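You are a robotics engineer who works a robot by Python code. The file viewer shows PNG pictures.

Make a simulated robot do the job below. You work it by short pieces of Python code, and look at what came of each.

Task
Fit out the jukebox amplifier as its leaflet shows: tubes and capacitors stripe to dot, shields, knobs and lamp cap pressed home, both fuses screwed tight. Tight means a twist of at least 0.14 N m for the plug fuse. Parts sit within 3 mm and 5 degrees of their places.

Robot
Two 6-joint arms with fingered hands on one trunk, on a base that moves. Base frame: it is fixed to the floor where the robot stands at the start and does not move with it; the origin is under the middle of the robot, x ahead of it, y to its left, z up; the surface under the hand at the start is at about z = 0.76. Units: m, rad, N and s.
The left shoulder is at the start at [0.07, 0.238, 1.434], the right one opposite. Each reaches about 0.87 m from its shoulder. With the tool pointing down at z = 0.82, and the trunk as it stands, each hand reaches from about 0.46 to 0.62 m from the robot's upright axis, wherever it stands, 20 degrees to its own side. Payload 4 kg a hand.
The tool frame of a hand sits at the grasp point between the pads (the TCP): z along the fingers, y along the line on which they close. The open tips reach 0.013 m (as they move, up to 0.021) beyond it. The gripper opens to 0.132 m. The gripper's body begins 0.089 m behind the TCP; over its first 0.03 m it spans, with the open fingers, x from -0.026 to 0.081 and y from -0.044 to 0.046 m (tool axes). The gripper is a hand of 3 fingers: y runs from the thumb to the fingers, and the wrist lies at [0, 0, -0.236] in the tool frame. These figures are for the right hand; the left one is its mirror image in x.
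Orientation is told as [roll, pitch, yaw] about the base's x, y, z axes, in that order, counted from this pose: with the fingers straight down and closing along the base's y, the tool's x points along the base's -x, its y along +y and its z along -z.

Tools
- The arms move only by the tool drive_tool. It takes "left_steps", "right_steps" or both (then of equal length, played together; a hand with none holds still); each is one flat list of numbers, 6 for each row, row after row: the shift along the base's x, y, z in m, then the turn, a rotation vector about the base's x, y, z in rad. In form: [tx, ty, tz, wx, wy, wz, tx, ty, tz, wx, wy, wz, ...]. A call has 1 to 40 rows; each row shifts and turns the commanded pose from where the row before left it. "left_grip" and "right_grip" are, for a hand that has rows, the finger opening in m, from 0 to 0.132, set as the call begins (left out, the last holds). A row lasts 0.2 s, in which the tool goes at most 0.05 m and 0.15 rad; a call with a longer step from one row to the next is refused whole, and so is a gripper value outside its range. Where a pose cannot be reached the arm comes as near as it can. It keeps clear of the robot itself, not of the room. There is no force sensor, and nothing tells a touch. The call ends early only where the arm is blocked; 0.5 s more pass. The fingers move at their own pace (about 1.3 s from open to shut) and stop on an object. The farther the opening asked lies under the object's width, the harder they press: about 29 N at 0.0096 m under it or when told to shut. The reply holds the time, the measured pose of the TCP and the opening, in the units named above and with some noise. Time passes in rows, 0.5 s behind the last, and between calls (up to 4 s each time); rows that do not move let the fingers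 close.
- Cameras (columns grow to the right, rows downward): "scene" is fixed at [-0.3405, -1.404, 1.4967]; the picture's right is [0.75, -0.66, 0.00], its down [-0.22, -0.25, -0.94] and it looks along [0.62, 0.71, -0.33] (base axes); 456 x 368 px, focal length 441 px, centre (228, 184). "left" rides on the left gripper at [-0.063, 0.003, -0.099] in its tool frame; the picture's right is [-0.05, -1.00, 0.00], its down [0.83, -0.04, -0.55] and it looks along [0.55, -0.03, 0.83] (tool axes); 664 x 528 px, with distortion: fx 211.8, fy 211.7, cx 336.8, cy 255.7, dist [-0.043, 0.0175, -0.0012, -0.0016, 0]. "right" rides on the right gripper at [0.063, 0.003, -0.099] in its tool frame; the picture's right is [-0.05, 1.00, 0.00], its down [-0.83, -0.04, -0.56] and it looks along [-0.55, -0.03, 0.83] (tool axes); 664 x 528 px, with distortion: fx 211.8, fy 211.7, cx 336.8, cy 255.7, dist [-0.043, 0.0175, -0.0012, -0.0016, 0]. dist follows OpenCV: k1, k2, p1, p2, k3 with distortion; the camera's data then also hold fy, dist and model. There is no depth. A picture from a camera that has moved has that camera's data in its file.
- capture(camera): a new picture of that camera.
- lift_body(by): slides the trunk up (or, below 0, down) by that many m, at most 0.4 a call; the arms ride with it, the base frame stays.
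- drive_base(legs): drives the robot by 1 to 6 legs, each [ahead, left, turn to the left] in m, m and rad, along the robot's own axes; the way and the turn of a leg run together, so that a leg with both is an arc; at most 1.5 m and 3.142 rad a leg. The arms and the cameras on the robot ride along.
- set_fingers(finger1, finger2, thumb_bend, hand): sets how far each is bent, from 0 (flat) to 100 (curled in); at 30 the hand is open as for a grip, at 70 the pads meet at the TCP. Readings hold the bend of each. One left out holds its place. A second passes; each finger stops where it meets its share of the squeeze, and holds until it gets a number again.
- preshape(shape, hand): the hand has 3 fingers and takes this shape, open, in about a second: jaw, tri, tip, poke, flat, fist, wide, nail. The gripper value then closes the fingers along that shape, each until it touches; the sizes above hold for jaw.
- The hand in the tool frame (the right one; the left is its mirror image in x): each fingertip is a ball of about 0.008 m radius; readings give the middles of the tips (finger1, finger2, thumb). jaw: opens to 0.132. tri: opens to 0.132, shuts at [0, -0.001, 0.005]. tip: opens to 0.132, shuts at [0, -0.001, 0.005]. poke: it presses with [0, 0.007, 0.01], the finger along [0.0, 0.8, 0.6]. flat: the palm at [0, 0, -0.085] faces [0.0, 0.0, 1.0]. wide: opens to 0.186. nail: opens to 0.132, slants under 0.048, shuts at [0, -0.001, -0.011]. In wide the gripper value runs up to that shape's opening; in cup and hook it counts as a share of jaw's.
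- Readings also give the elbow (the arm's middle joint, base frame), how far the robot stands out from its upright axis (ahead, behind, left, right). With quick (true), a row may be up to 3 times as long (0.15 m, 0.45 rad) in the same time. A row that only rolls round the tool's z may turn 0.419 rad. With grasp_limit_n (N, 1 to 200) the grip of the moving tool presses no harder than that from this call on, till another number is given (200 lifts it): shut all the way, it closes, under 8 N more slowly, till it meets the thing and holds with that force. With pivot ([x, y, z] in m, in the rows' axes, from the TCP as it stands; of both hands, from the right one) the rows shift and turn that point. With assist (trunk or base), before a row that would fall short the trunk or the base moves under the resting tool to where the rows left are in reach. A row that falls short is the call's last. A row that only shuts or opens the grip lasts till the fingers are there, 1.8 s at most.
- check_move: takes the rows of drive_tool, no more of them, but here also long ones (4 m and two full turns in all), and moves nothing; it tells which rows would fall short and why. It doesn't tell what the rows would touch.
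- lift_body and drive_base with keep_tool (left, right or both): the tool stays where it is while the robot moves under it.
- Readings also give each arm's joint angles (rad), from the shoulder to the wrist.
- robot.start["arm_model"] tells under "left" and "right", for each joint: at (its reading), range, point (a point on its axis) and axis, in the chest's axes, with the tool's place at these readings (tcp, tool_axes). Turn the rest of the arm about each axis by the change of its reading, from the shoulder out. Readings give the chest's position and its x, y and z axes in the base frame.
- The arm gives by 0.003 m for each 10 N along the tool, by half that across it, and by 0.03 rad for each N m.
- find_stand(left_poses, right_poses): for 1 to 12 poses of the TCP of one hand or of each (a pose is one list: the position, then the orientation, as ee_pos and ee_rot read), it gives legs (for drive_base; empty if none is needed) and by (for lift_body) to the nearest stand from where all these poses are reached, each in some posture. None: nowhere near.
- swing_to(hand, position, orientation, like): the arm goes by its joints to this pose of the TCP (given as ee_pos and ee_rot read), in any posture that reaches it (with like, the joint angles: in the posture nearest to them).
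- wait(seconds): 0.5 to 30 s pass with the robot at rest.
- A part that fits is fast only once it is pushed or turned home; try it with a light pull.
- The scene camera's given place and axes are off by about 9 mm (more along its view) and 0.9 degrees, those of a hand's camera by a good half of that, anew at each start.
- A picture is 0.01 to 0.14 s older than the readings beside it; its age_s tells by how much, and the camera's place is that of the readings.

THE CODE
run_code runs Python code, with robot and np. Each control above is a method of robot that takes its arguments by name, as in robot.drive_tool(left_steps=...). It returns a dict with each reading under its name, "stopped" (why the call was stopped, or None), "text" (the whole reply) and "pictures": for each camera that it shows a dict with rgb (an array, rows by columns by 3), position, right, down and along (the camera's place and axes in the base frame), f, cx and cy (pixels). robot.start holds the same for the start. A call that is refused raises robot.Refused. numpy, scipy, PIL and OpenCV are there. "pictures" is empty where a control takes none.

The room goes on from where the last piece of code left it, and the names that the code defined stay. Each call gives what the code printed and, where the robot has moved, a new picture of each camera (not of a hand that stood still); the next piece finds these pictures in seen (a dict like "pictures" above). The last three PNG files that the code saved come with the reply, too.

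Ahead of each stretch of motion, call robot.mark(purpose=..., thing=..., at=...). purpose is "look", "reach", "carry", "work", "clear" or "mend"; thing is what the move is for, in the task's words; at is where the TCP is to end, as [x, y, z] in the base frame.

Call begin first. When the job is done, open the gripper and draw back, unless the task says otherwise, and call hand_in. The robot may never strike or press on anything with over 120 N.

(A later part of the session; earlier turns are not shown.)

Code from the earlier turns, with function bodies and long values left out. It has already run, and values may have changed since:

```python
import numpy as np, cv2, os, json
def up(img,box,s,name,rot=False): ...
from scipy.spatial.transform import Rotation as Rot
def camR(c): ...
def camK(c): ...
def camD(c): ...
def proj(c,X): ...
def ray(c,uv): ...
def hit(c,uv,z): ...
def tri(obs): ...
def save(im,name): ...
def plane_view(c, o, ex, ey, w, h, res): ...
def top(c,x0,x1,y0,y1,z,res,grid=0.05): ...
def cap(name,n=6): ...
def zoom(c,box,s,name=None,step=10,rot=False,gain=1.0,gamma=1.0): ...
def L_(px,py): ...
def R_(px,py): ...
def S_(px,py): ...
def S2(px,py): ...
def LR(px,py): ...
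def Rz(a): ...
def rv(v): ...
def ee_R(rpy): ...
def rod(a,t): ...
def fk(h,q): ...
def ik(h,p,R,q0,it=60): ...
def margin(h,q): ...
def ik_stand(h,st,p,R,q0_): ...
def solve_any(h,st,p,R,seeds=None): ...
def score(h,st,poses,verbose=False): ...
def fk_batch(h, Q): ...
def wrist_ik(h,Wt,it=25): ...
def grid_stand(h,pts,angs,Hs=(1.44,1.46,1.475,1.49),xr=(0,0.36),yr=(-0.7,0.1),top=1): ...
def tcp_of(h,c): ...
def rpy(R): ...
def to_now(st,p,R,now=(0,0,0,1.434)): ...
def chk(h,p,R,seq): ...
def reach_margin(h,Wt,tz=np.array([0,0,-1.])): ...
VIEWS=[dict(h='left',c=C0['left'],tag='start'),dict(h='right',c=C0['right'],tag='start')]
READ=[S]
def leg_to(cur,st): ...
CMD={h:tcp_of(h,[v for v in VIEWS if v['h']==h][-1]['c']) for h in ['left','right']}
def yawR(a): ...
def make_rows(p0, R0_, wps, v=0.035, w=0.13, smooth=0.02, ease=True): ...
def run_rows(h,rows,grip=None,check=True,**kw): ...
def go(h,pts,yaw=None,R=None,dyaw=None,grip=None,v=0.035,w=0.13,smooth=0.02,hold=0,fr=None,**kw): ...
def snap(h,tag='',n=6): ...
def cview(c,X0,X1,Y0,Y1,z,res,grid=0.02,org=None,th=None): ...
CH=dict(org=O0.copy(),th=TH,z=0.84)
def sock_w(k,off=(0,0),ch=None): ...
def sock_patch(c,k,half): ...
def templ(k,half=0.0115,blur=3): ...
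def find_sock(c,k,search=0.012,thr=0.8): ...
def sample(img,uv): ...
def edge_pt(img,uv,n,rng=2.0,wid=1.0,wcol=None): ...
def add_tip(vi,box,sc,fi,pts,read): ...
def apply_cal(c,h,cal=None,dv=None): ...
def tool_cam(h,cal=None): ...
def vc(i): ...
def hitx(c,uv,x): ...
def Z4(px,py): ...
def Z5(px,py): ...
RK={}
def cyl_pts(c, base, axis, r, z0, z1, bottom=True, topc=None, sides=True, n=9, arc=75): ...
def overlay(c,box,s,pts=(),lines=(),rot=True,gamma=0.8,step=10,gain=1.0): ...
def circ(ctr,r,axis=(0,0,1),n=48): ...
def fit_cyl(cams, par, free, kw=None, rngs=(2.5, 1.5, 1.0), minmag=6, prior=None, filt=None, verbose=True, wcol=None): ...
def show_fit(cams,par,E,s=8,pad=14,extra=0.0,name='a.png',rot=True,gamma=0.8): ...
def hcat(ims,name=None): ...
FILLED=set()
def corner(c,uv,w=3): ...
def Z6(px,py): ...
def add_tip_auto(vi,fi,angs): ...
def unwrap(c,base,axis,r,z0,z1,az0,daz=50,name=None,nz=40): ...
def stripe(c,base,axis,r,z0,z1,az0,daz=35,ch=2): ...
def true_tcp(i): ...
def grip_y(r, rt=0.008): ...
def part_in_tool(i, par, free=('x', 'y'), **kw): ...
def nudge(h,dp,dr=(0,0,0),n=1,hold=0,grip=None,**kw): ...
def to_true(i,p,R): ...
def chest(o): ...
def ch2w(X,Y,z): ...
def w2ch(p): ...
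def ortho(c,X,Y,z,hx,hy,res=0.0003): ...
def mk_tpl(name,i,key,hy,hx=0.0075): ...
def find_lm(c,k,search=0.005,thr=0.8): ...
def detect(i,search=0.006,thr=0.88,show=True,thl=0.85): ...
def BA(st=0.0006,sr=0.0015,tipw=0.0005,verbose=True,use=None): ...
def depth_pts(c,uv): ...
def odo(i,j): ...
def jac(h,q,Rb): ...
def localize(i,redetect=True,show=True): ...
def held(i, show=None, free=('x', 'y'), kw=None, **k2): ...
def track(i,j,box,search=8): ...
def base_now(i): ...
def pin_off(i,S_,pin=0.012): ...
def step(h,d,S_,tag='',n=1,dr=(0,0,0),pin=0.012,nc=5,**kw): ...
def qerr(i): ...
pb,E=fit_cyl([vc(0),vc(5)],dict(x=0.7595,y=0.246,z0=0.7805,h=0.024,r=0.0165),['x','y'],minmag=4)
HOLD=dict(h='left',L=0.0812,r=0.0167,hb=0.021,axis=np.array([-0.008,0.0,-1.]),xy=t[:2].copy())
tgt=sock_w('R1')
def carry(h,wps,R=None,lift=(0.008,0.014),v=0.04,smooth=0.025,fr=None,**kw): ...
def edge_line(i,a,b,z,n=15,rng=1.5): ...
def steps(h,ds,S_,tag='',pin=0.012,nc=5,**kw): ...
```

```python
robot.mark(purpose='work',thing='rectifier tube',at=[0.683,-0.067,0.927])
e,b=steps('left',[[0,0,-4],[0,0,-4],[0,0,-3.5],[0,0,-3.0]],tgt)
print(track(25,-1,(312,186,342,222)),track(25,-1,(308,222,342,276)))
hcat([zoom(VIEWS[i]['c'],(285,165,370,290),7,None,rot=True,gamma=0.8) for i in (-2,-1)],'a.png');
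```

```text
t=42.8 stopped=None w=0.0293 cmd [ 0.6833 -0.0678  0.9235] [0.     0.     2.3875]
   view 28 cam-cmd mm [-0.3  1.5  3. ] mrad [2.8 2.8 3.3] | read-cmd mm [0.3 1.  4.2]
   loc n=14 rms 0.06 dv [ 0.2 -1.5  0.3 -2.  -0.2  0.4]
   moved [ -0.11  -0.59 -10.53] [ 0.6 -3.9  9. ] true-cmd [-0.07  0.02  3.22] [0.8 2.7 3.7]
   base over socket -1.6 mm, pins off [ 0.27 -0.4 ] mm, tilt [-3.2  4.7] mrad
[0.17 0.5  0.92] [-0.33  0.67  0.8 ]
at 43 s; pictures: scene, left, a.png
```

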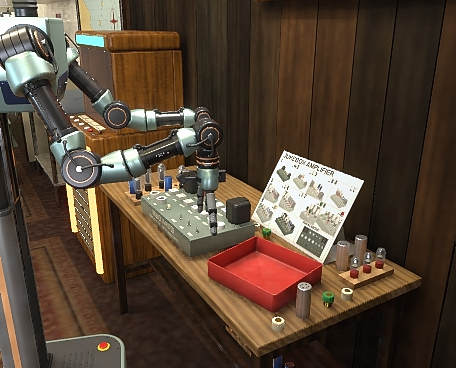

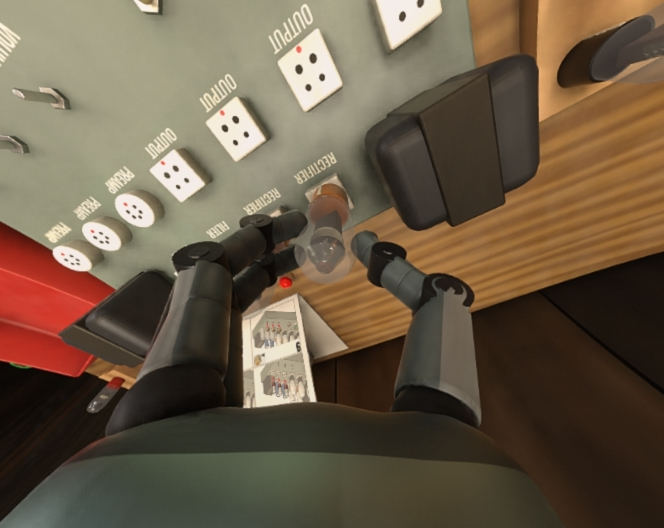

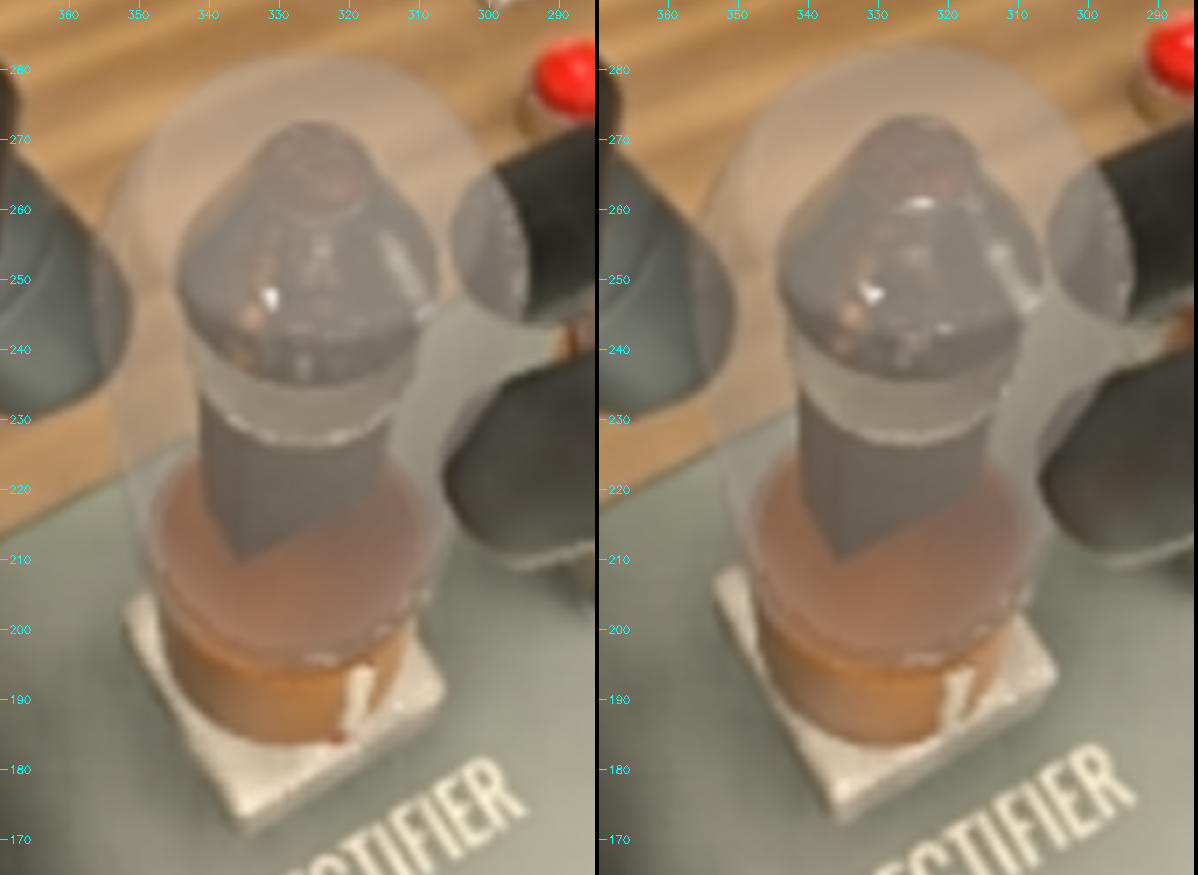

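```python
FILLED.add('R1')
PC={}
PC['cap1'],E=fit_cyl([vc(4),vc(5),vc(6),vc(8)],dict(x=0.6787,y=0.186,z0=0.7807,h=0.076,r=0.0172),['x','y','h','r'],kw=dict(topc='back',bottom=False),minmag=4,rngs=(1.5,1.0))
PC['cap2'],E2=fit_cyl([vc(0),vc(4),vc(6),vc(8)],dict(x=0.5526,y=0.2825,z0=0.7807,h=0.076,r=0.0172),['x','y','h','r'],kw=dict(topc='back',bottom=False),minmag=4,rngs=(1.5,1.0))
show_fit([vc(4),vc(5),vc(6),vc(8)],PC['cap1'],E,s=5,name='a.png');show_fit([vc(0),vc(4),vc(6),vc(8)],PC['cap2'],E2,s=5,name='b.png')
for k,vs in [('o_fr',(0,4,5)),('o3l',(0,4,6,8)),('o2l',(0,5)),('o_br',(0,5,22))]:
    PC[k],_=fit_cyl([vc(i) for i in vs],dict(x=RK[k][0],y=RK[k][1],z0=0.7807,h=0.027,r=0.0164),['x','y'],minmag=4)
    print(k,(w2ch([PC[k]['x'],PC[k]['y'],0])*1e3).round(1))
def W3(k,z): return (PC[k]['x'],PC[k]['y'],z)
def S3(k,z): return tuple(sock_w(k)[:2])+(z,)
ptsC=[W3('cap1',0.847),W3('cap1',0.97),W3('cap2',0.847),W3('cap2',0.965),S3('F1',0.91),S3('F1',0.97),S3('F2',0.91),S3('F2',0.96),tuple(ch2w(0.0,-0.05,0.97)),tuple(ch2w(0.02,-0.09,0.965))]
grid_stand('left',ptsC,np.arange(-0.55,-0.14,0.05),Hs=(1.39,1.41,1.434,1.46,1.49),xr=(-0.1,0.3),yr=(-0.4,0.1))
grid_stand('left',ptsC,np.arange(-0.5,-0.24,0.05),Hs=(1.434,),xr=(-0.1,0.3),yr=(-0.4,0.1))
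```

```text
x=0.6788(0.1) y=0.1868(0.1) h=0.0749(0.2) r=0.0172(0.1) n [35, 29, 36, 34] mad 0.15
x=0.5528(0.0) y=0.2825(0.1) h=0.0747(0.3) r=0.0173(0.1) n [16, 34, 32, 29] mad 0.16
x=0.5401(0.1) y=0.2113(0.1) n [37, 37, 37] mad 0.10
o_fr [-108.   327.5    0. ]
x=0.6219(0.1) y=0.2704(0.1) n [34, 35, 37, 32] mad 0.11
o3l [-37.6 399.9   0. ]
x=0.6908(0.1) y=0.2580(0.1) n [37, 29] mad 0.10
o2l [ 32.4 399.6   0. ]
x=0.7474(0.1) y=0.1744(0.1) n [37, 37, 29] mad 0.19
o_br [102.5 327.    0. ]
[-0.306 -0.55   0.03  -0.115  1.49 ] [-0.24  0.27  0.27 -0.31  0.16  0.28 -0.3   0.19  0.23  0.17]
[-0.21  -0.5    0.045 -0.125  1.49 ] [-0.21  0.29  0.28 -0.2   0.18  0.29 -0.08  0.2   0.14  0.07]
[-0.065 -0.45   0.06  -0.12   1.49 ] [ 0.09  0.32  0.3  -0.06  0.17  0.22 -0.07  0.12 -0.   -0.05]
[-0.044 -0.4    0.04  -0.15   1.46 ] [-0.04  0.33  0.28 -0.01  0.19  0.26 -0.    0.14  0.04 -0.01]
[-0.012 -0.35   0.01  -0.145  1.39 ] [ 0.13  0.29  0.26 -0.01  0.17  0.24  0.04  0.14  0.04 -0.01]
[-0.016 -0.3    0.025 -0.2    1.39 ] [-0.    0.29  0.25  0.02  0.25  0.21  0.14  0.11  0.04 -0.02]
[-0.053 -0.25   0.07  -0.265  1.41 ] [-0.05  0.3   0.24 -0.05  0.24  0.14  0.07  0.05  0.03 -0.05]
[-0.046 -0.2    0.125 -0.32   1.434] [-0.05  0.28  0.21 -0.04  0.23  0.13  0.01 -0.02  0.06 -0.02]
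[-0.02 -0.15  0.2  -0.38  1.46] [-0.01  0.22 -0.01 -0.02  0.31  0.14  0.05  0.02  0.14  0.09]
[-0.554 -0.5   -0.01  -0.125  1.434] [-0.55  0.29  0.24 -0.47  0.07  0.23 -0.51  0.13  0.19  0.23]
[-0.278 -0.45   0.005 -0.145  1.434] [-0.28  0.3   0.25 -0.27  0.16  0.26 -0.25  0.18  0.17  0.16]
[-0.06  -0.4    0.02  -0.145  1.434] [ 0.02  0.32  0.27 -0.06  0.17  0.27  0.01  0.17  0.09  0.04]
[-0.014 -0.35   0.035 -0.18   1.434] [-0.01  0.32  0.27  0.    0.23  0.26  0.14  0.13  0.06 -0.01]
[-0.054 -0.3    0.06  -0.225  1.434] [-0.    0.31  0.26 -0.01  0.24  0.23  0.09  0.07  0.06 -0.05]
[-0.063 -0.25   0.09  -0.27   1.434] [ 0.01  0.3   0.25 -0.04  0.21  0.17  0.03  0.01  0.08 -0.06]
at 43 s; pictures: a.png, b.png
```

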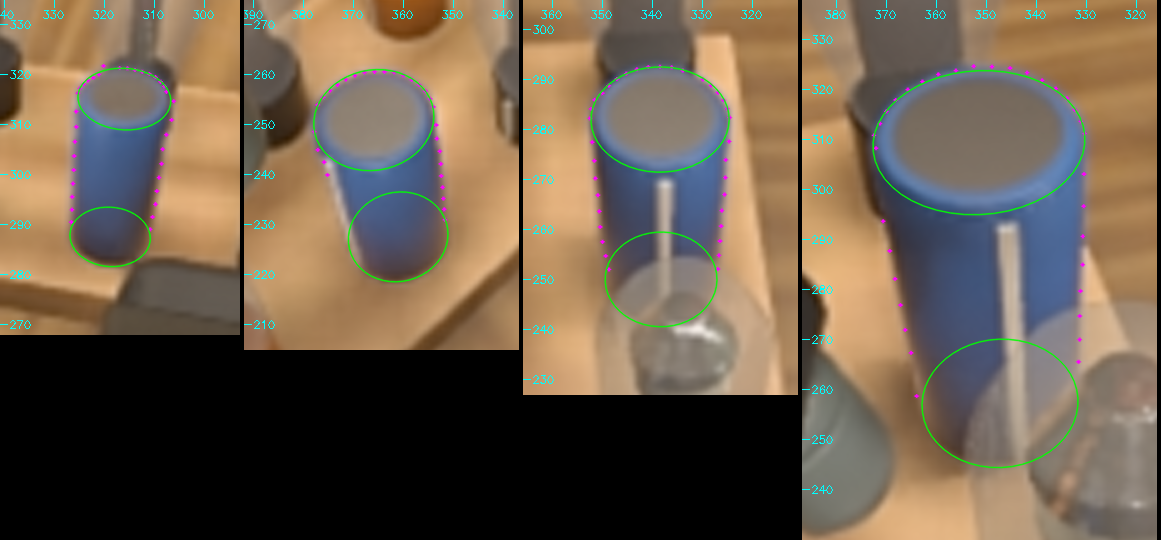

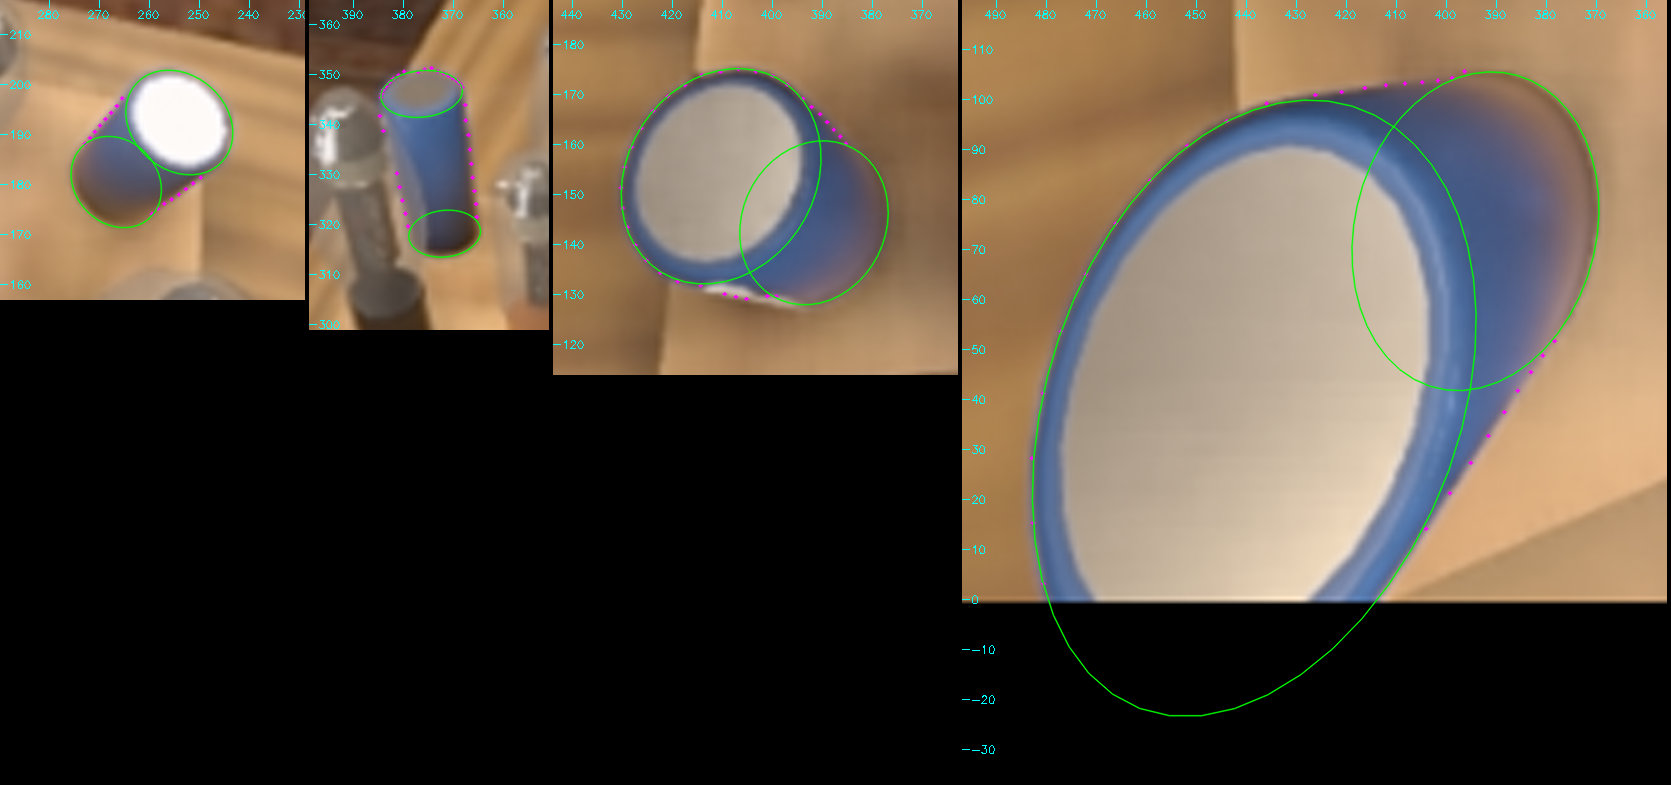

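```python
C_=lambda X,Y,z: tuple(ch2w(X*1e-3,Y*1e-3,z))
p1_=[W3('cap2',0.847),W3('cap2',0.95),C_(-38,327,0.965),C_(10,120,0.96),C_(30,0,0.955),C_(55,-35,0.955),S3('F1',0.91),S3('F1',0.975)]
p2_=[W3('cap1',0.847),W3('cap1',0.96),C_(10,120,0.96),C_(32,-55,0.955),C_(55,-90,0.955),S3('F2',0.91),S3('F2',0.96)]
for pp_ in (p1_,p2_):
    grid_stand('left',pp_,np.arange(-0.6,-0.14,0.05),Hs=(1.434,),xr=(-0.1,0.3),yr=(-0.4,0.1));print()
grid_stand('left',p1_+p2_,np.arange(-0.45,-0.14,0.05),Hs=(1.38,1.4,1.434,1.46),xr=(-0.1,0.3),yr=(-0.4,0.1));print()
pO=[W3(k,z) for k in ('o_fr','o3l','o2l','o_br') for z in (0.86,0.97)]+[S3('O4',0.925),S3('O4',1.0),S3('O3',1.0),S3('O1',1.0)]
grid_stand('left',pO,np.arange(-0.85,-0.44,0.1),Hs=(1.434,),xr=(-0.15,0.3),yr=(-0.2,0.3))
```

```text
[-0.008 -0.6   -0.06  -0.195  1.434] [-0.01 -0.01  0.12  0.33  0.33  0.29  0.1   0.24]
[ 0.034 -0.55  -0.05  -0.195  1.434] [0.04 0.03 0.15 0.36 0.31 0.29 0.1  0.24]
[ 0.074 -0.5   -0.04  -0.2    1.434] [0.08 0.07 0.19 0.34 0.3  0.29 0.07 0.24]
[ 0.103 -0.45  -0.03  -0.205  1.434] [0.1  0.11 0.22 0.32 0.29 0.29 0.1  0.24]
[ 0.128 -0.4   -0.015 -0.21   1.434] [0.15 0.13 0.24 0.29 0.28 0.29 0.13 0.25]
[ 0.15  -0.35   0.    -0.22   1.434] [0.16 0.15 0.26 0.27 0.26 0.3  0.16 0.27]
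[ 0.174 -0.3    0.015 -0.225  1.434] [0.18 0.17 0.29 0.25 0.25 0.3  0.17 0.28]
[ 0.193 -0.25   0.035 -0.22   1.434] [0.23 0.19 0.31 0.22 0.23 0.2  0.19 0.22]
[ 0.183 -0.2    0.06  -0.265  1.434] [0.18 0.19 0.3  0.21 0.2  0.18 0.21 0.19]
[ 0.15  -0.15   0.1   -0.31   1.434] [0.16 0.17 0.26 0.21 0.16 0.16 0.17 0.15]

[ 0.184 -0.6    0.015 -0.11   1.434] [0.21 0.18 0.28 0.23 0.29 0.19 0.27]
[ 0.207 -0.55   0.04  -0.105  1.434] [0.27 0.21 0.22 0.21 0.21 0.21 0.25]
[ 0.209 -0.5    0.035 -0.135  1.434] [0.21 0.24 0.23 0.21 0.21 0.21 0.24]
[ 0.183 -0.45   0.05  -0.18   1.434] [0.19 0.23 0.24 0.18 0.19 0.22 0.21]
[ 0.16  -0.4    0.065 -0.22   1.434] [0.16 0.23 0.26 0.16 0.16 0.19 0.18]
[ 0.134 -0.35   0.085 -0.255  1.434] [0.15 0.23 0.28 0.14 0.13 0.14 0.13]
[ 0.116 -0.3    0.115 -0.305  1.434] [0.12 0.21 0.34 0.12 0.14 0.14 0.12]
[ 0.105 -0.25   0.145 -0.34   1.434] [0.11 0.2  0.3  0.1  0.11 0.14 0.11]
[ 0.095 -0.2    0.185 -0.38   1.434] [0.12 0.18 0.23 0.1  0.1  0.16 0.09]
[ 0.079 -0.15   0.205 -0.4    1.434] [0.09 0.19 0.23 0.1  0.09 0.13 0.08]

[ 0.001 -0.45   0.035 -0.135  1.46 ] [0.27 0.   0.21 0.27 0.29 0.28 0.19 0.3  0.07 0.31 0.27 0.17 0.15 0.03 0.18]
[ 0.062 -0.4    0.045 -0.145  1.46 ] [0.28 0.07 0.24 0.26 0.24 0.21 0.19 0.23 0.06 0.33 0.26 0.09 0.07 0.1  0.12]
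[ 0.058 -0.35   0.04  -0.17   1.434] [0.27 0.06 0.25 0.19 0.22 0.2  0.22 0.23 0.08 0.32 0.19 0.09 0.06 0.12 0.1 ]
[ 0.077 -0.3    0.015 -0.18   1.38 ] [0.26 0.1  0.28 0.08 0.12 0.19 0.21 0.22 0.09 0.28 0.08 0.11 0.08 0.12 0.11]
[ 0.055 -0.25   0.045 -0.245  1.38 ] [0.24 0.06 0.23 0.08 0.05 0.11 0.25 0.11 0.08 0.28 0.08 0.07 0.06 0.09 0.07]
[ 0.019 -0.2    0.065 -0.28   1.38 ] [0.25 0.09 0.23 0.08 0.03 0.07 0.22 0.07 0.05 0.27 0.08 0.04 0.02 0.04 0.03]
[ 0.026 -0.15   0.18  -0.385  1.434] [0.09 0.03 0.08 0.31 0.15 0.11 0.26 0.06 0.03 0.23 0.31 0.1  0.1  0.09 0.06]

[ 0.079 -0.85   0.035  0.2    1.434] [0.43 0.27 0.32 0.08 0.35 0.21 0.19 0.35 0.09 0.23 0.19 0.08]
[ 0.089 -0.75   0.015  0.135  1.434] [0.4  0.22 0.32 0.12 0.31 0.24 0.09 0.31 0.17 0.21 0.17 0.09]
[ 0.081 -0.65   0.025  0.06   1.434] [0.36 0.13 0.3  0.09 0.3  0.24 0.1  0.32 0.12 0.1  0.1  0.08]
[ 0.014 -0.55   0.035 -0.01   1.434] [0.33 0.05 0.3  0.1  0.26 0.25 0.03 0.3  0.04 0.01 0.06 0.08]
[-0.1   -0.45   0.055 -0.07   1.434] [ 0.32 -0.    0.31  0.13  0.24  0.26 -0.07  0.3  -0.06 -0.1   0.03  0.08]
at 43 s; pictures: none, as the robot has not moved
```

```python
def release(h,w,up,unload=0.003,v=0.03,**kw):
    nudge(h,[0,0,unload],grip=w,hold=1,**kw)
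    return go(h,[CMD[h][0]+[0,0,up]],v=v)
def base_pose(o=None):
    o=o or READ[-1];return np.array(o['robot x, y, heading'])
def rebase(h,n=3):
    c=snap(h,'after base',n);localize(-1);CMD[h]=true_tcp(-1)
    p,R=CMD[h];print('   ',h,p.round(4),rpy(R).round(4))
def drive(st,legs=None,**kw):
    b0=base_pose();o=robot.drive_base(legs=legs or [leg_to(b0,st)],**kw);READ.append(o);b1=base_pose()
    Rd=Rz(b1[2]-b0[2])
    for h in CMD:
        if kw.get('keep_tool') in (h,'both'): continue
        p,R=CMD[h];CMD[h]=(Rd@(p-[b0[0],b0[1],0])+[b1[0],b1[1],0],Rd@R)
    print(o['clock'],o['stopped'],b1,o['chest position']);return o
robot.mark(purpose='clear',thing='rectifier tube',at=[0.683,-0.067,0.99])
o=release('left',0.046,0.063)
robot.mark(purpose='reach',thing='filter capacitor',at=[0.553,0.283,0.848])
o=drive((0.04,-0.17,-0.35))
rebase('left');c=snap('right','stand C');localize(-1)
zoom(VIEWS[-2]['c'],(180,60,520,320),3.6,'a.png',rot=True,gamma=0.8);
```

```text
t=43.7 stopped=None w=0.0420 cmd [ 0.6833 -0.0678  0.9265] [0.     0.     2.3875]
t=44.9 stopped=None w=0.0451 cmd [ 0.6833 -0.0678  0.9895] [0.     0.     2.3875]
47.1 None [ 0.0449 -0.1687 -0.345 ] [0.0462, -0.171, 1.4322]
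   view 29 cam-cmd mm [-2.7 -3.  -1. ] mrad [ 1.1  3.1 -4.6] | read-cmd mm [-3.7 -2.3 -0.8]
   loc n=15 rms 0.06 dv [-0.7 -1.1 -0.4  0.1  0.5 -0.2]
    left [ 0.6748 -0.159   0.9881] [ 0.0011 -0.0037  2.5307]
   view 30 cam-cmd mm [-6.8  1.2 -1.2] mrad [ 2.7 -0.5 -3.1] | read-cmd mm [-6.8  1.5 -0.5]
   no landmarks
at 47 s; pictures: scene, right, left, a.png
```

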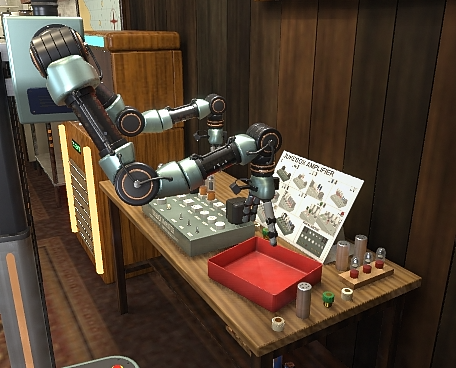

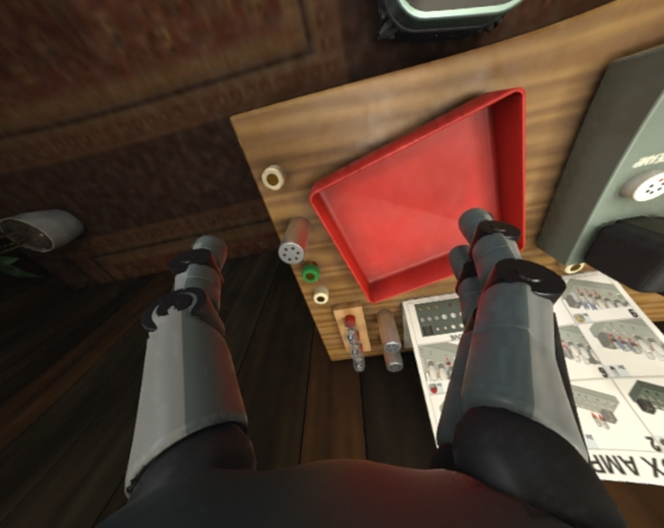

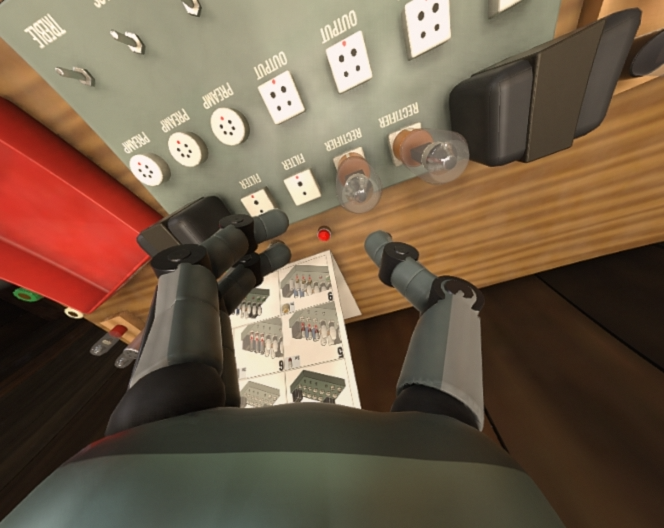

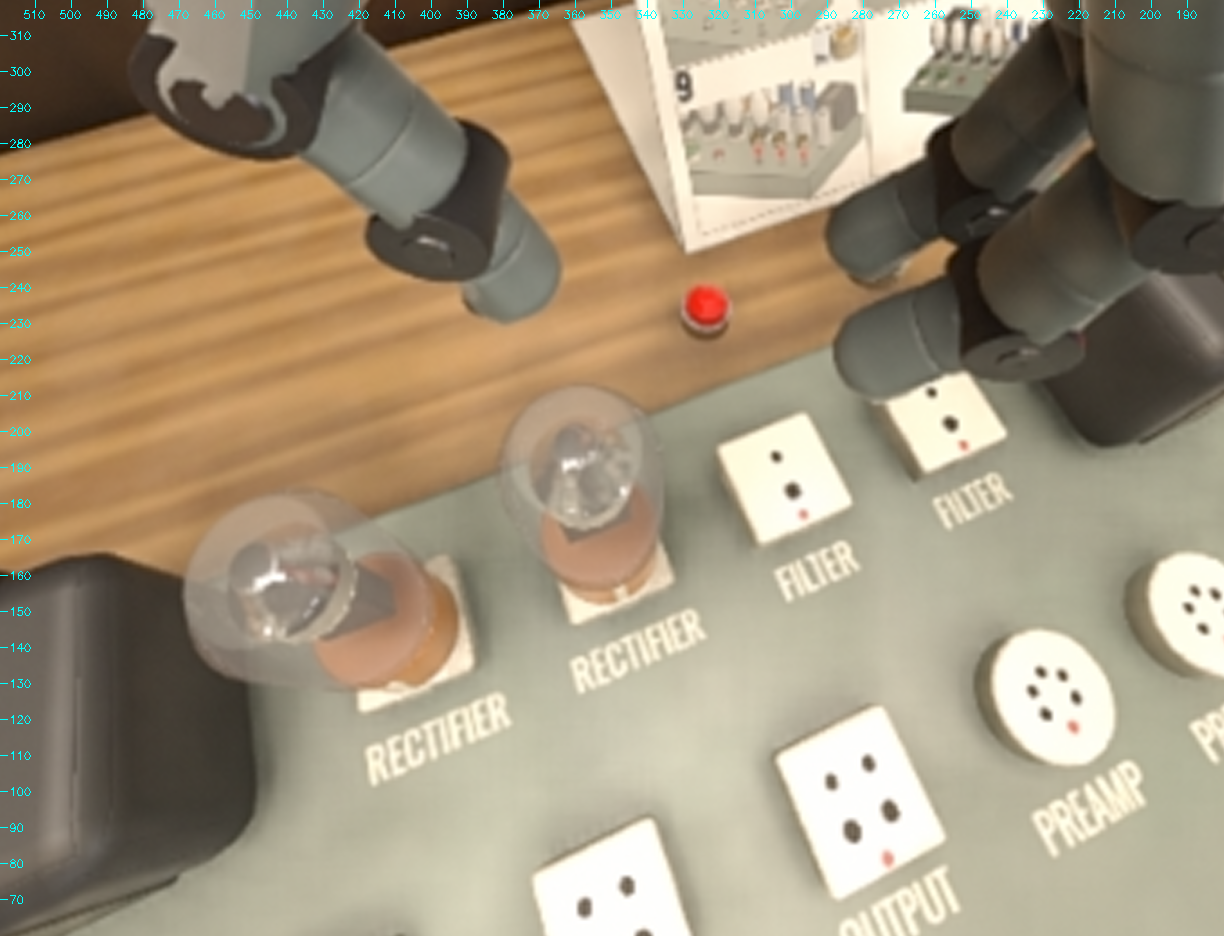

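```python
yawC=CH['th']+np.pi-np.radians(45);RC=yawR(yawC)
seqC=[C_(20,0,0.985),C_(-38,300,0.945),W3('cap2',0.935),W3('cap2',0.847),W3('cap2',0.95),C_(-38,327,0.965),C_(10,120,0.96),C_(30,0,0.955),C_(55,-35,0.955),S3('F1',0.955),S3('F1',0.905),S3('F1',0.98),W3('cap1',0.96),W3('cap1',0.847),W3('cap1',0.96),C_(10,120,0.96),C_(32,-55,0.955),C_(55,-90,0.955),S3('F2',0.95),S3('F2',0.905),S3('F2',0.96)]
print(chk('left',*CMD['left'],[(p,RC) for p in seqC]))
def margins(h,pts,st=None):
    b=base_pose() if st is None else st;H=READ[-1]['chest position'][2] if st is None else st[3]
    loc=(np.array(pts)-[b[0],b[1],H])@Rz(b[2])+[0,0,0.236]
    m,Q,j6=reach_margin(h,loc);print(np.c_[m,Q,j6].round(2).T)
margins('left',seqC)
```

```text
every row is in reach
[[ 0.1   0.29  0.1   0.27  0.06  0.24  0.18  0.21  0.18  0.21  0.23  0.2   0.34  0.14  0.34  0.18  0.06  0.03  0.08  0.11  0.07]
 [ 0.37  0.01 -0.4  -0.15 -0.47 -0.01  0.27  0.39  0.49  0.6   0.62  0.61  0.34  0.49  0.34  0.27  0.43  0.54  0.67  0.71  0.67]
 [-0.04  0.82  1.19  0.86  1.29  0.91  0.29 -0.03 -0.1  -0.1  -0.09 -0.11  0.71  0.55  0.71  0.29 -0.16 -0.2  -0.21 -0.19 -0.21]
 [ 1.53  1.5   1.46  1.17  1.5   1.49  1.55  1.41  1.24  1.07  0.88  1.14  1.15  0.65  1.15  1.55  1.33  1.14  0.91  0.71  0.95]
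 [ 1.9   1.53  1.14  1.17  1.09  1.52  1.82  1.8   1.74  1.68  1.51  1.75  1.59  1.25  1.59  1.82  1.77  1.7   1.6   1.43  1.63]]
at 47 s; pictures: scene
```

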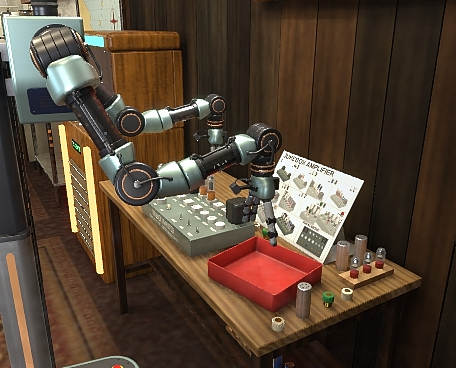

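```python
gc=np.array(W3('cap2',0.7807+0.067))-RC@[0,grip_y(0.0172),0]
o=go('left',[C_(20,0,0.985),C_(-50,320,0.945),gc+[0,0,0.082],gc+[0,0,0.04]],R=RC,grip=0.049,v=0.045,fr=[0.3,1,1,1],smooth=0.02)
c=snap('left','hover cap2');localize(-1)
CK=dict(topc='back',arc=70)
pp,E,t=part_in_tool(-1,PC['cap2'],kw=dict(topc='back',bottom=False),minmag=4,rngs=(4,2,1));print(pp,(t*1e3).round(1))
show_fit([vc(-1)],pp,E,name='a.png',s=5,pad=70);
```

```text
t=50.9 stopped=None w=0.0483 cmd [0.5535 0.2831 0.8877] [0.     0.     2.1829]
   view 31 cam-cmd mm [0.4 5.1 1.2] mrad [-4.8  5.1  2.6] | read-cmd mm [1.2 4.9 0.6]
   loc n=3 rms 0.07 dv [-0.4  0.2 -1.   0.8  0.3  0.2]
{'x': np.float64(0.5516167395443431), 'y': np.float64(0.28401457013818193), 'z0': 0.7807, 'h': np.float64(0.07466939166172194), 'r': np.float64(0.01728877682217815)} [  2.4   3.4 107.3]
at 51 s; pictures: scene, left, a.png
```

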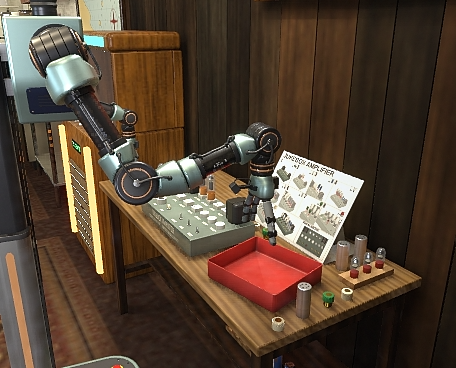

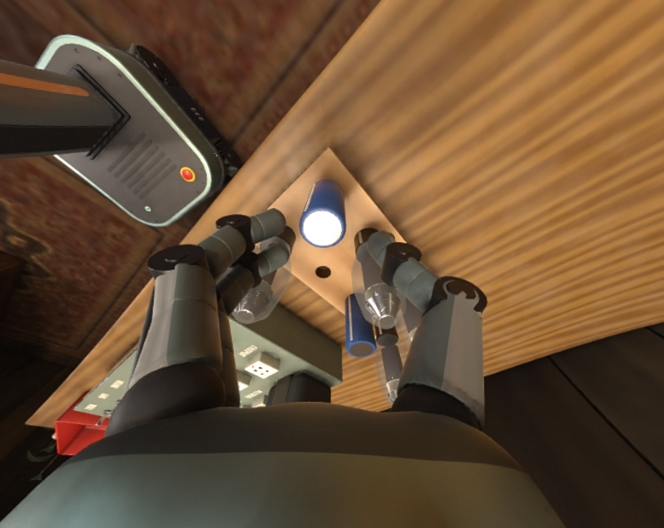

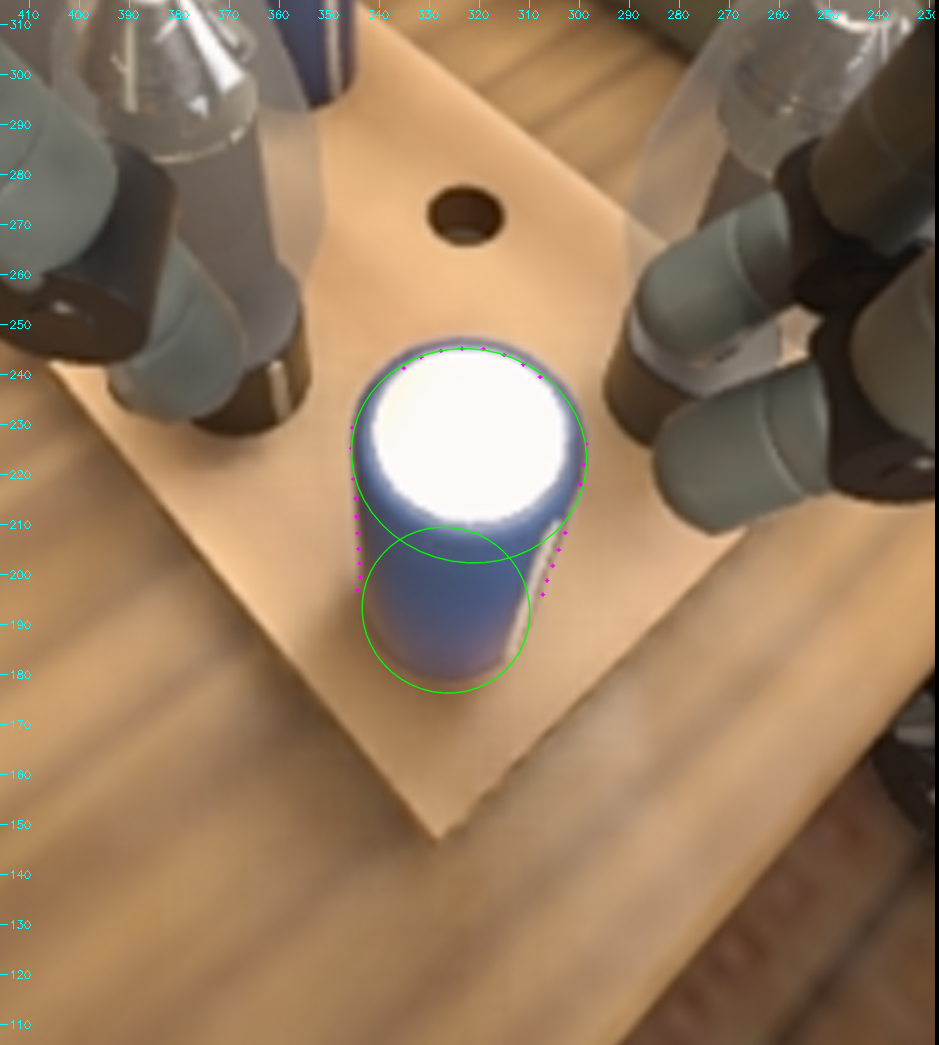

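```python
DK=dict(topc='all',bottom=False,sides=False)
cams=[vc(4),vc(5),vc(6),vc(8)]
d2,E=fit_cyl(cams,dict(PC['cap2'],r=0.0138,h=0.0765),['x','y','h','r'],kw=DK,minmag=4,rngs=(2,1.2,0.8))
show_fit(cams,d2,E,s=5,name='a.png')
pp,E,t=part_in_tool(-1,d2,kw=DK,minmag=4,rngs=(5,2,1));print(pp,(t*1e3).round(1))
show_fit([vc(-1)],pp,E,name='b.png',s=8,pad=20)
b=np.array([pp['x'],pp['y'],pp['z0']]);print(stripe(vc(-1),b,(0,0,1),0.0175,0.03,0.065,170,daz=20,ch=0))
gc=np.array([pp['x'],pp['y'],0.7807+0.067])-RC@[0,grip_y(0.0172),0]
dp,dr=to_true(-1,gc,RC);print(dp*1e3,dr*1e3)
```

```text
x=0.5528(0.0) y=0.2827(0.1) h=0.0766(0.2) r=0.0140(0.0) n [23, 18, 36, 29] mad 0.15
{'x': np.float64(0.552826101609963), 'y': np.float64(0.2823699663603975), 'z0': 0.7807, 'h': np.float64(0.07660299587628994), 'r': np.float64(0.014045762456257209)} [  4.5   3.3 107.3]
(171.24656716727182, 43.33479309082031)
[  0.0454402   -5.46686268 -40.24265223] [ 3.97522503 -5.36540597 -2.82546762]
at 51 s; pictures: a.png, b.png
```

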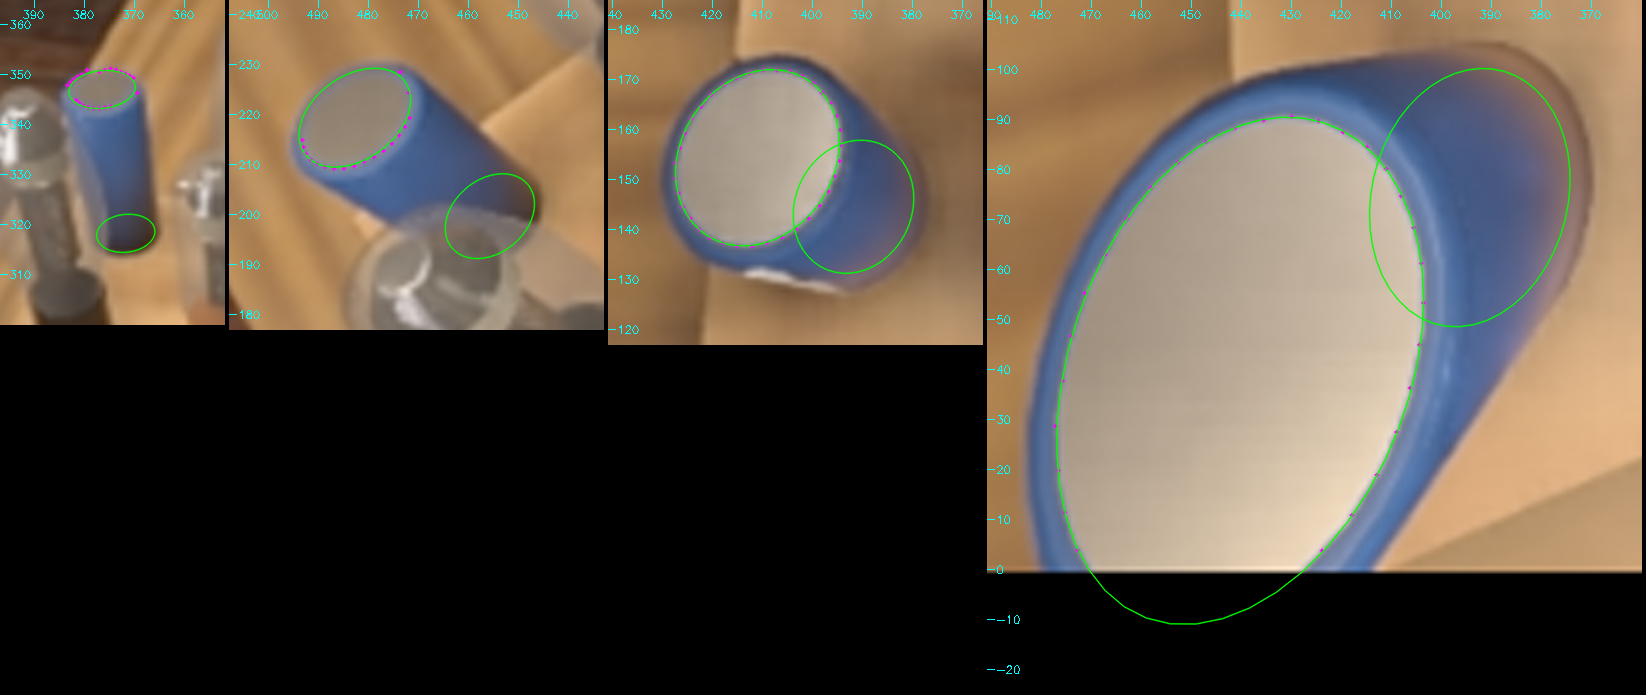

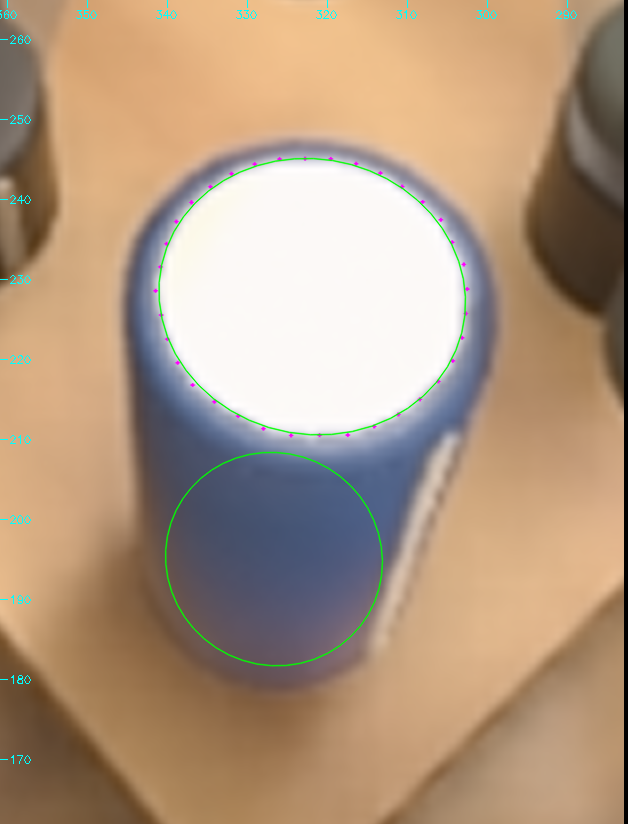

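```python
def descend(h,dp,k=0.85,prof=(0.3,0.35,0.23,0.12),lat=(0.7,0.3,0,0),dr=(0,0,0),**kw):
    rows=np.array([np.r_[dp[0]*k*l,dp[1]*k*l,dp[2]*z,np.array(dr)*l] for z,l in zip(prof,lat)])
    return run_rows(h,rows,**kw)
o=descend('left',dp)
c=snap('left','pre cap2');localize(-1)
pp,E,t=part_in_tool(-1,d2,kw=DK,minmag=4,rngs=(5,2,1));print(pp,(t*1e3).round(1),(true_tcp(-1)[1].T@[0,0,1.]*1e3).round(1))
show_fit([vc(-1)],pp,E,name='a.png',s=5,pad=70);
```

```text
t=52.2 stopped=None w=0.0483 cmd [0.5536 0.2784 0.8475] [0.     0.     2.1829]
   view 32 cam-cmd mm [ 0.2  2.4 -1.2] mrad [-5.4  6.7  3.6] | read-cmd mm [-0.8  1.5 -1.2]
   loc n=1 rms 0.01 dv [-0.2 -0.2  0.3 -0.3 -0.1 -0.3]
{'x': np.float64(0.552929683019371), 'y': np.float64(0.28243875835593435), 'z0': 0.7807, 'h': np.float64(0.07660299587628994), 'r': np.float64(0.014045762456257209)} [-1.8 -1.1 65.8] [    0.9     8.7 -1000. ]
at 52 s; pictures: scene, left, a.png
```

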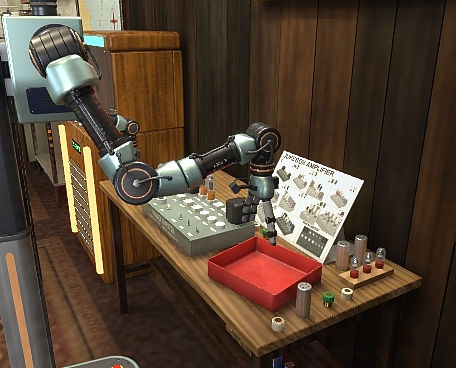

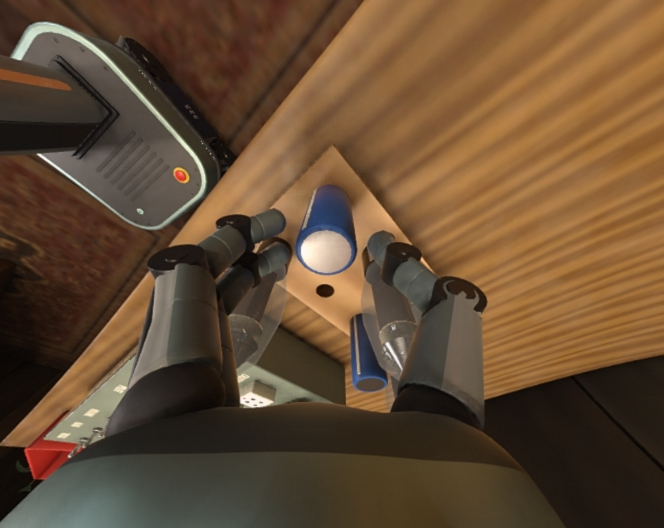

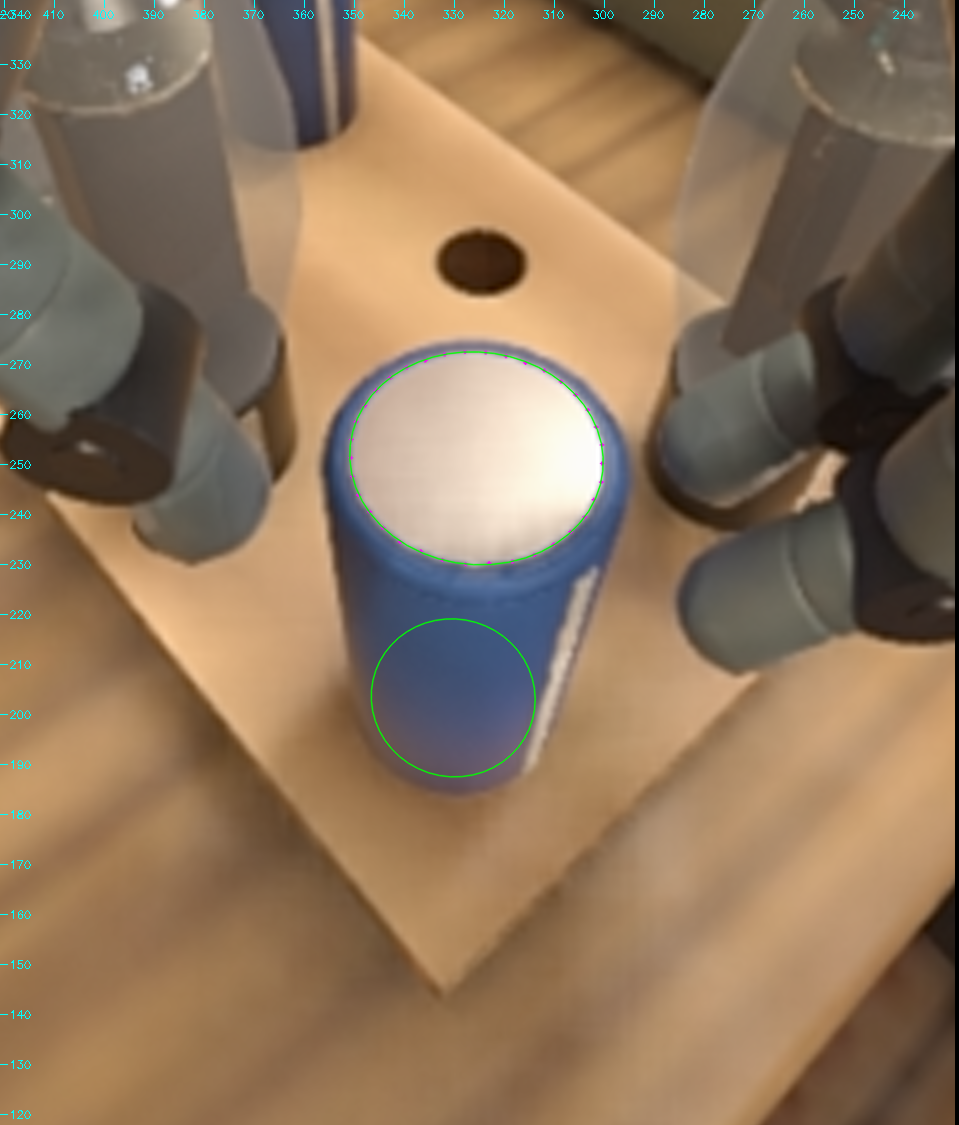

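```python
_mr=make_rows
def make_rows(p0,R0_,wps,v=0.035,w=0.13,smooth=0.02,ease=True):
    rows=_mr(p0,R0_,wps,v,w,smooth,ease)
    L=np.linalg.norm(rows[-1,:3])
    if ease and L>0.007:
        f=0.003/L;rows=np.r_[rows[:-1],[rows[-1]*(1-f)],[rows[-1]*f]]
    return rows
def centre_close(h,t,ax,L,gy,force,thr=0.0013):
    Rt=true_tcp(-1)[1];e=t[:2]+ax[:2]*L-[0,gy];d=Rt@np.r_[e,0];d[2]=0
    print('   off at grip height',(e*1e3).round(1))
    if np.linalg.norm(e)>thr: nudge(h,d*0.85)
    return nudge(h,[0,0,0],grip=0.0,grasp_limit_n=force,hold=1)
o=centre_close('left',t,true_tcp(-1)[1].T@[0,0,1.],0.062,0.0008,18)
c=snap('left','grip cap2');localize(-1);GRIPV=len(VIEWS)-1;print(o['left_fingertips'])
pp,E,t=part_in_tool(-1,d2,kw=DK,minmag=4,rngs=(5,2,1));print(pp,(t*1e3).round(1),true_tcp(-1)[0])
hcat([zoom(VIEWS[i]['c'],(285,165,370,290),7,None,rot=True,gamma=0.8) for i in (-2,-1)],'a.png');
```

```text
off at grip height [-1.8 -1.4]
t=52.7 stopped=None w=0.0483 cmd [0.5537 0.2803 0.8475] [0.     0.     2.1829]
t=54.3 stopped=None w=0.0278 cmd [0.5537 0.2803 0.8475] [0.     0.     2.1829]
   view 33 cam-cmd mm [ 0.6  1.  -2. ] mrad [-3.5  3.9  4.2] | read-cmd mm [-1.4  3.  -1.6]
   no landmarks
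[[-0.0119, 0.0224, 0.0049], [0.0121, 0.0224, 0.0043], [-0.0003, -0.0201, 0.003]]
{'x': np.float64(0.5519667370827778), 'y': np.float64(0.27965510426098006), 'z0': 0.7807, 'h': np.float64(0.07660299587628994), 'r': np.float64(0.014045762456257209)} [-0.   2.6 64.7] [0.55432205 0.28135945 0.84542012]
at 54 s; pictures: scene, left, a.png
```

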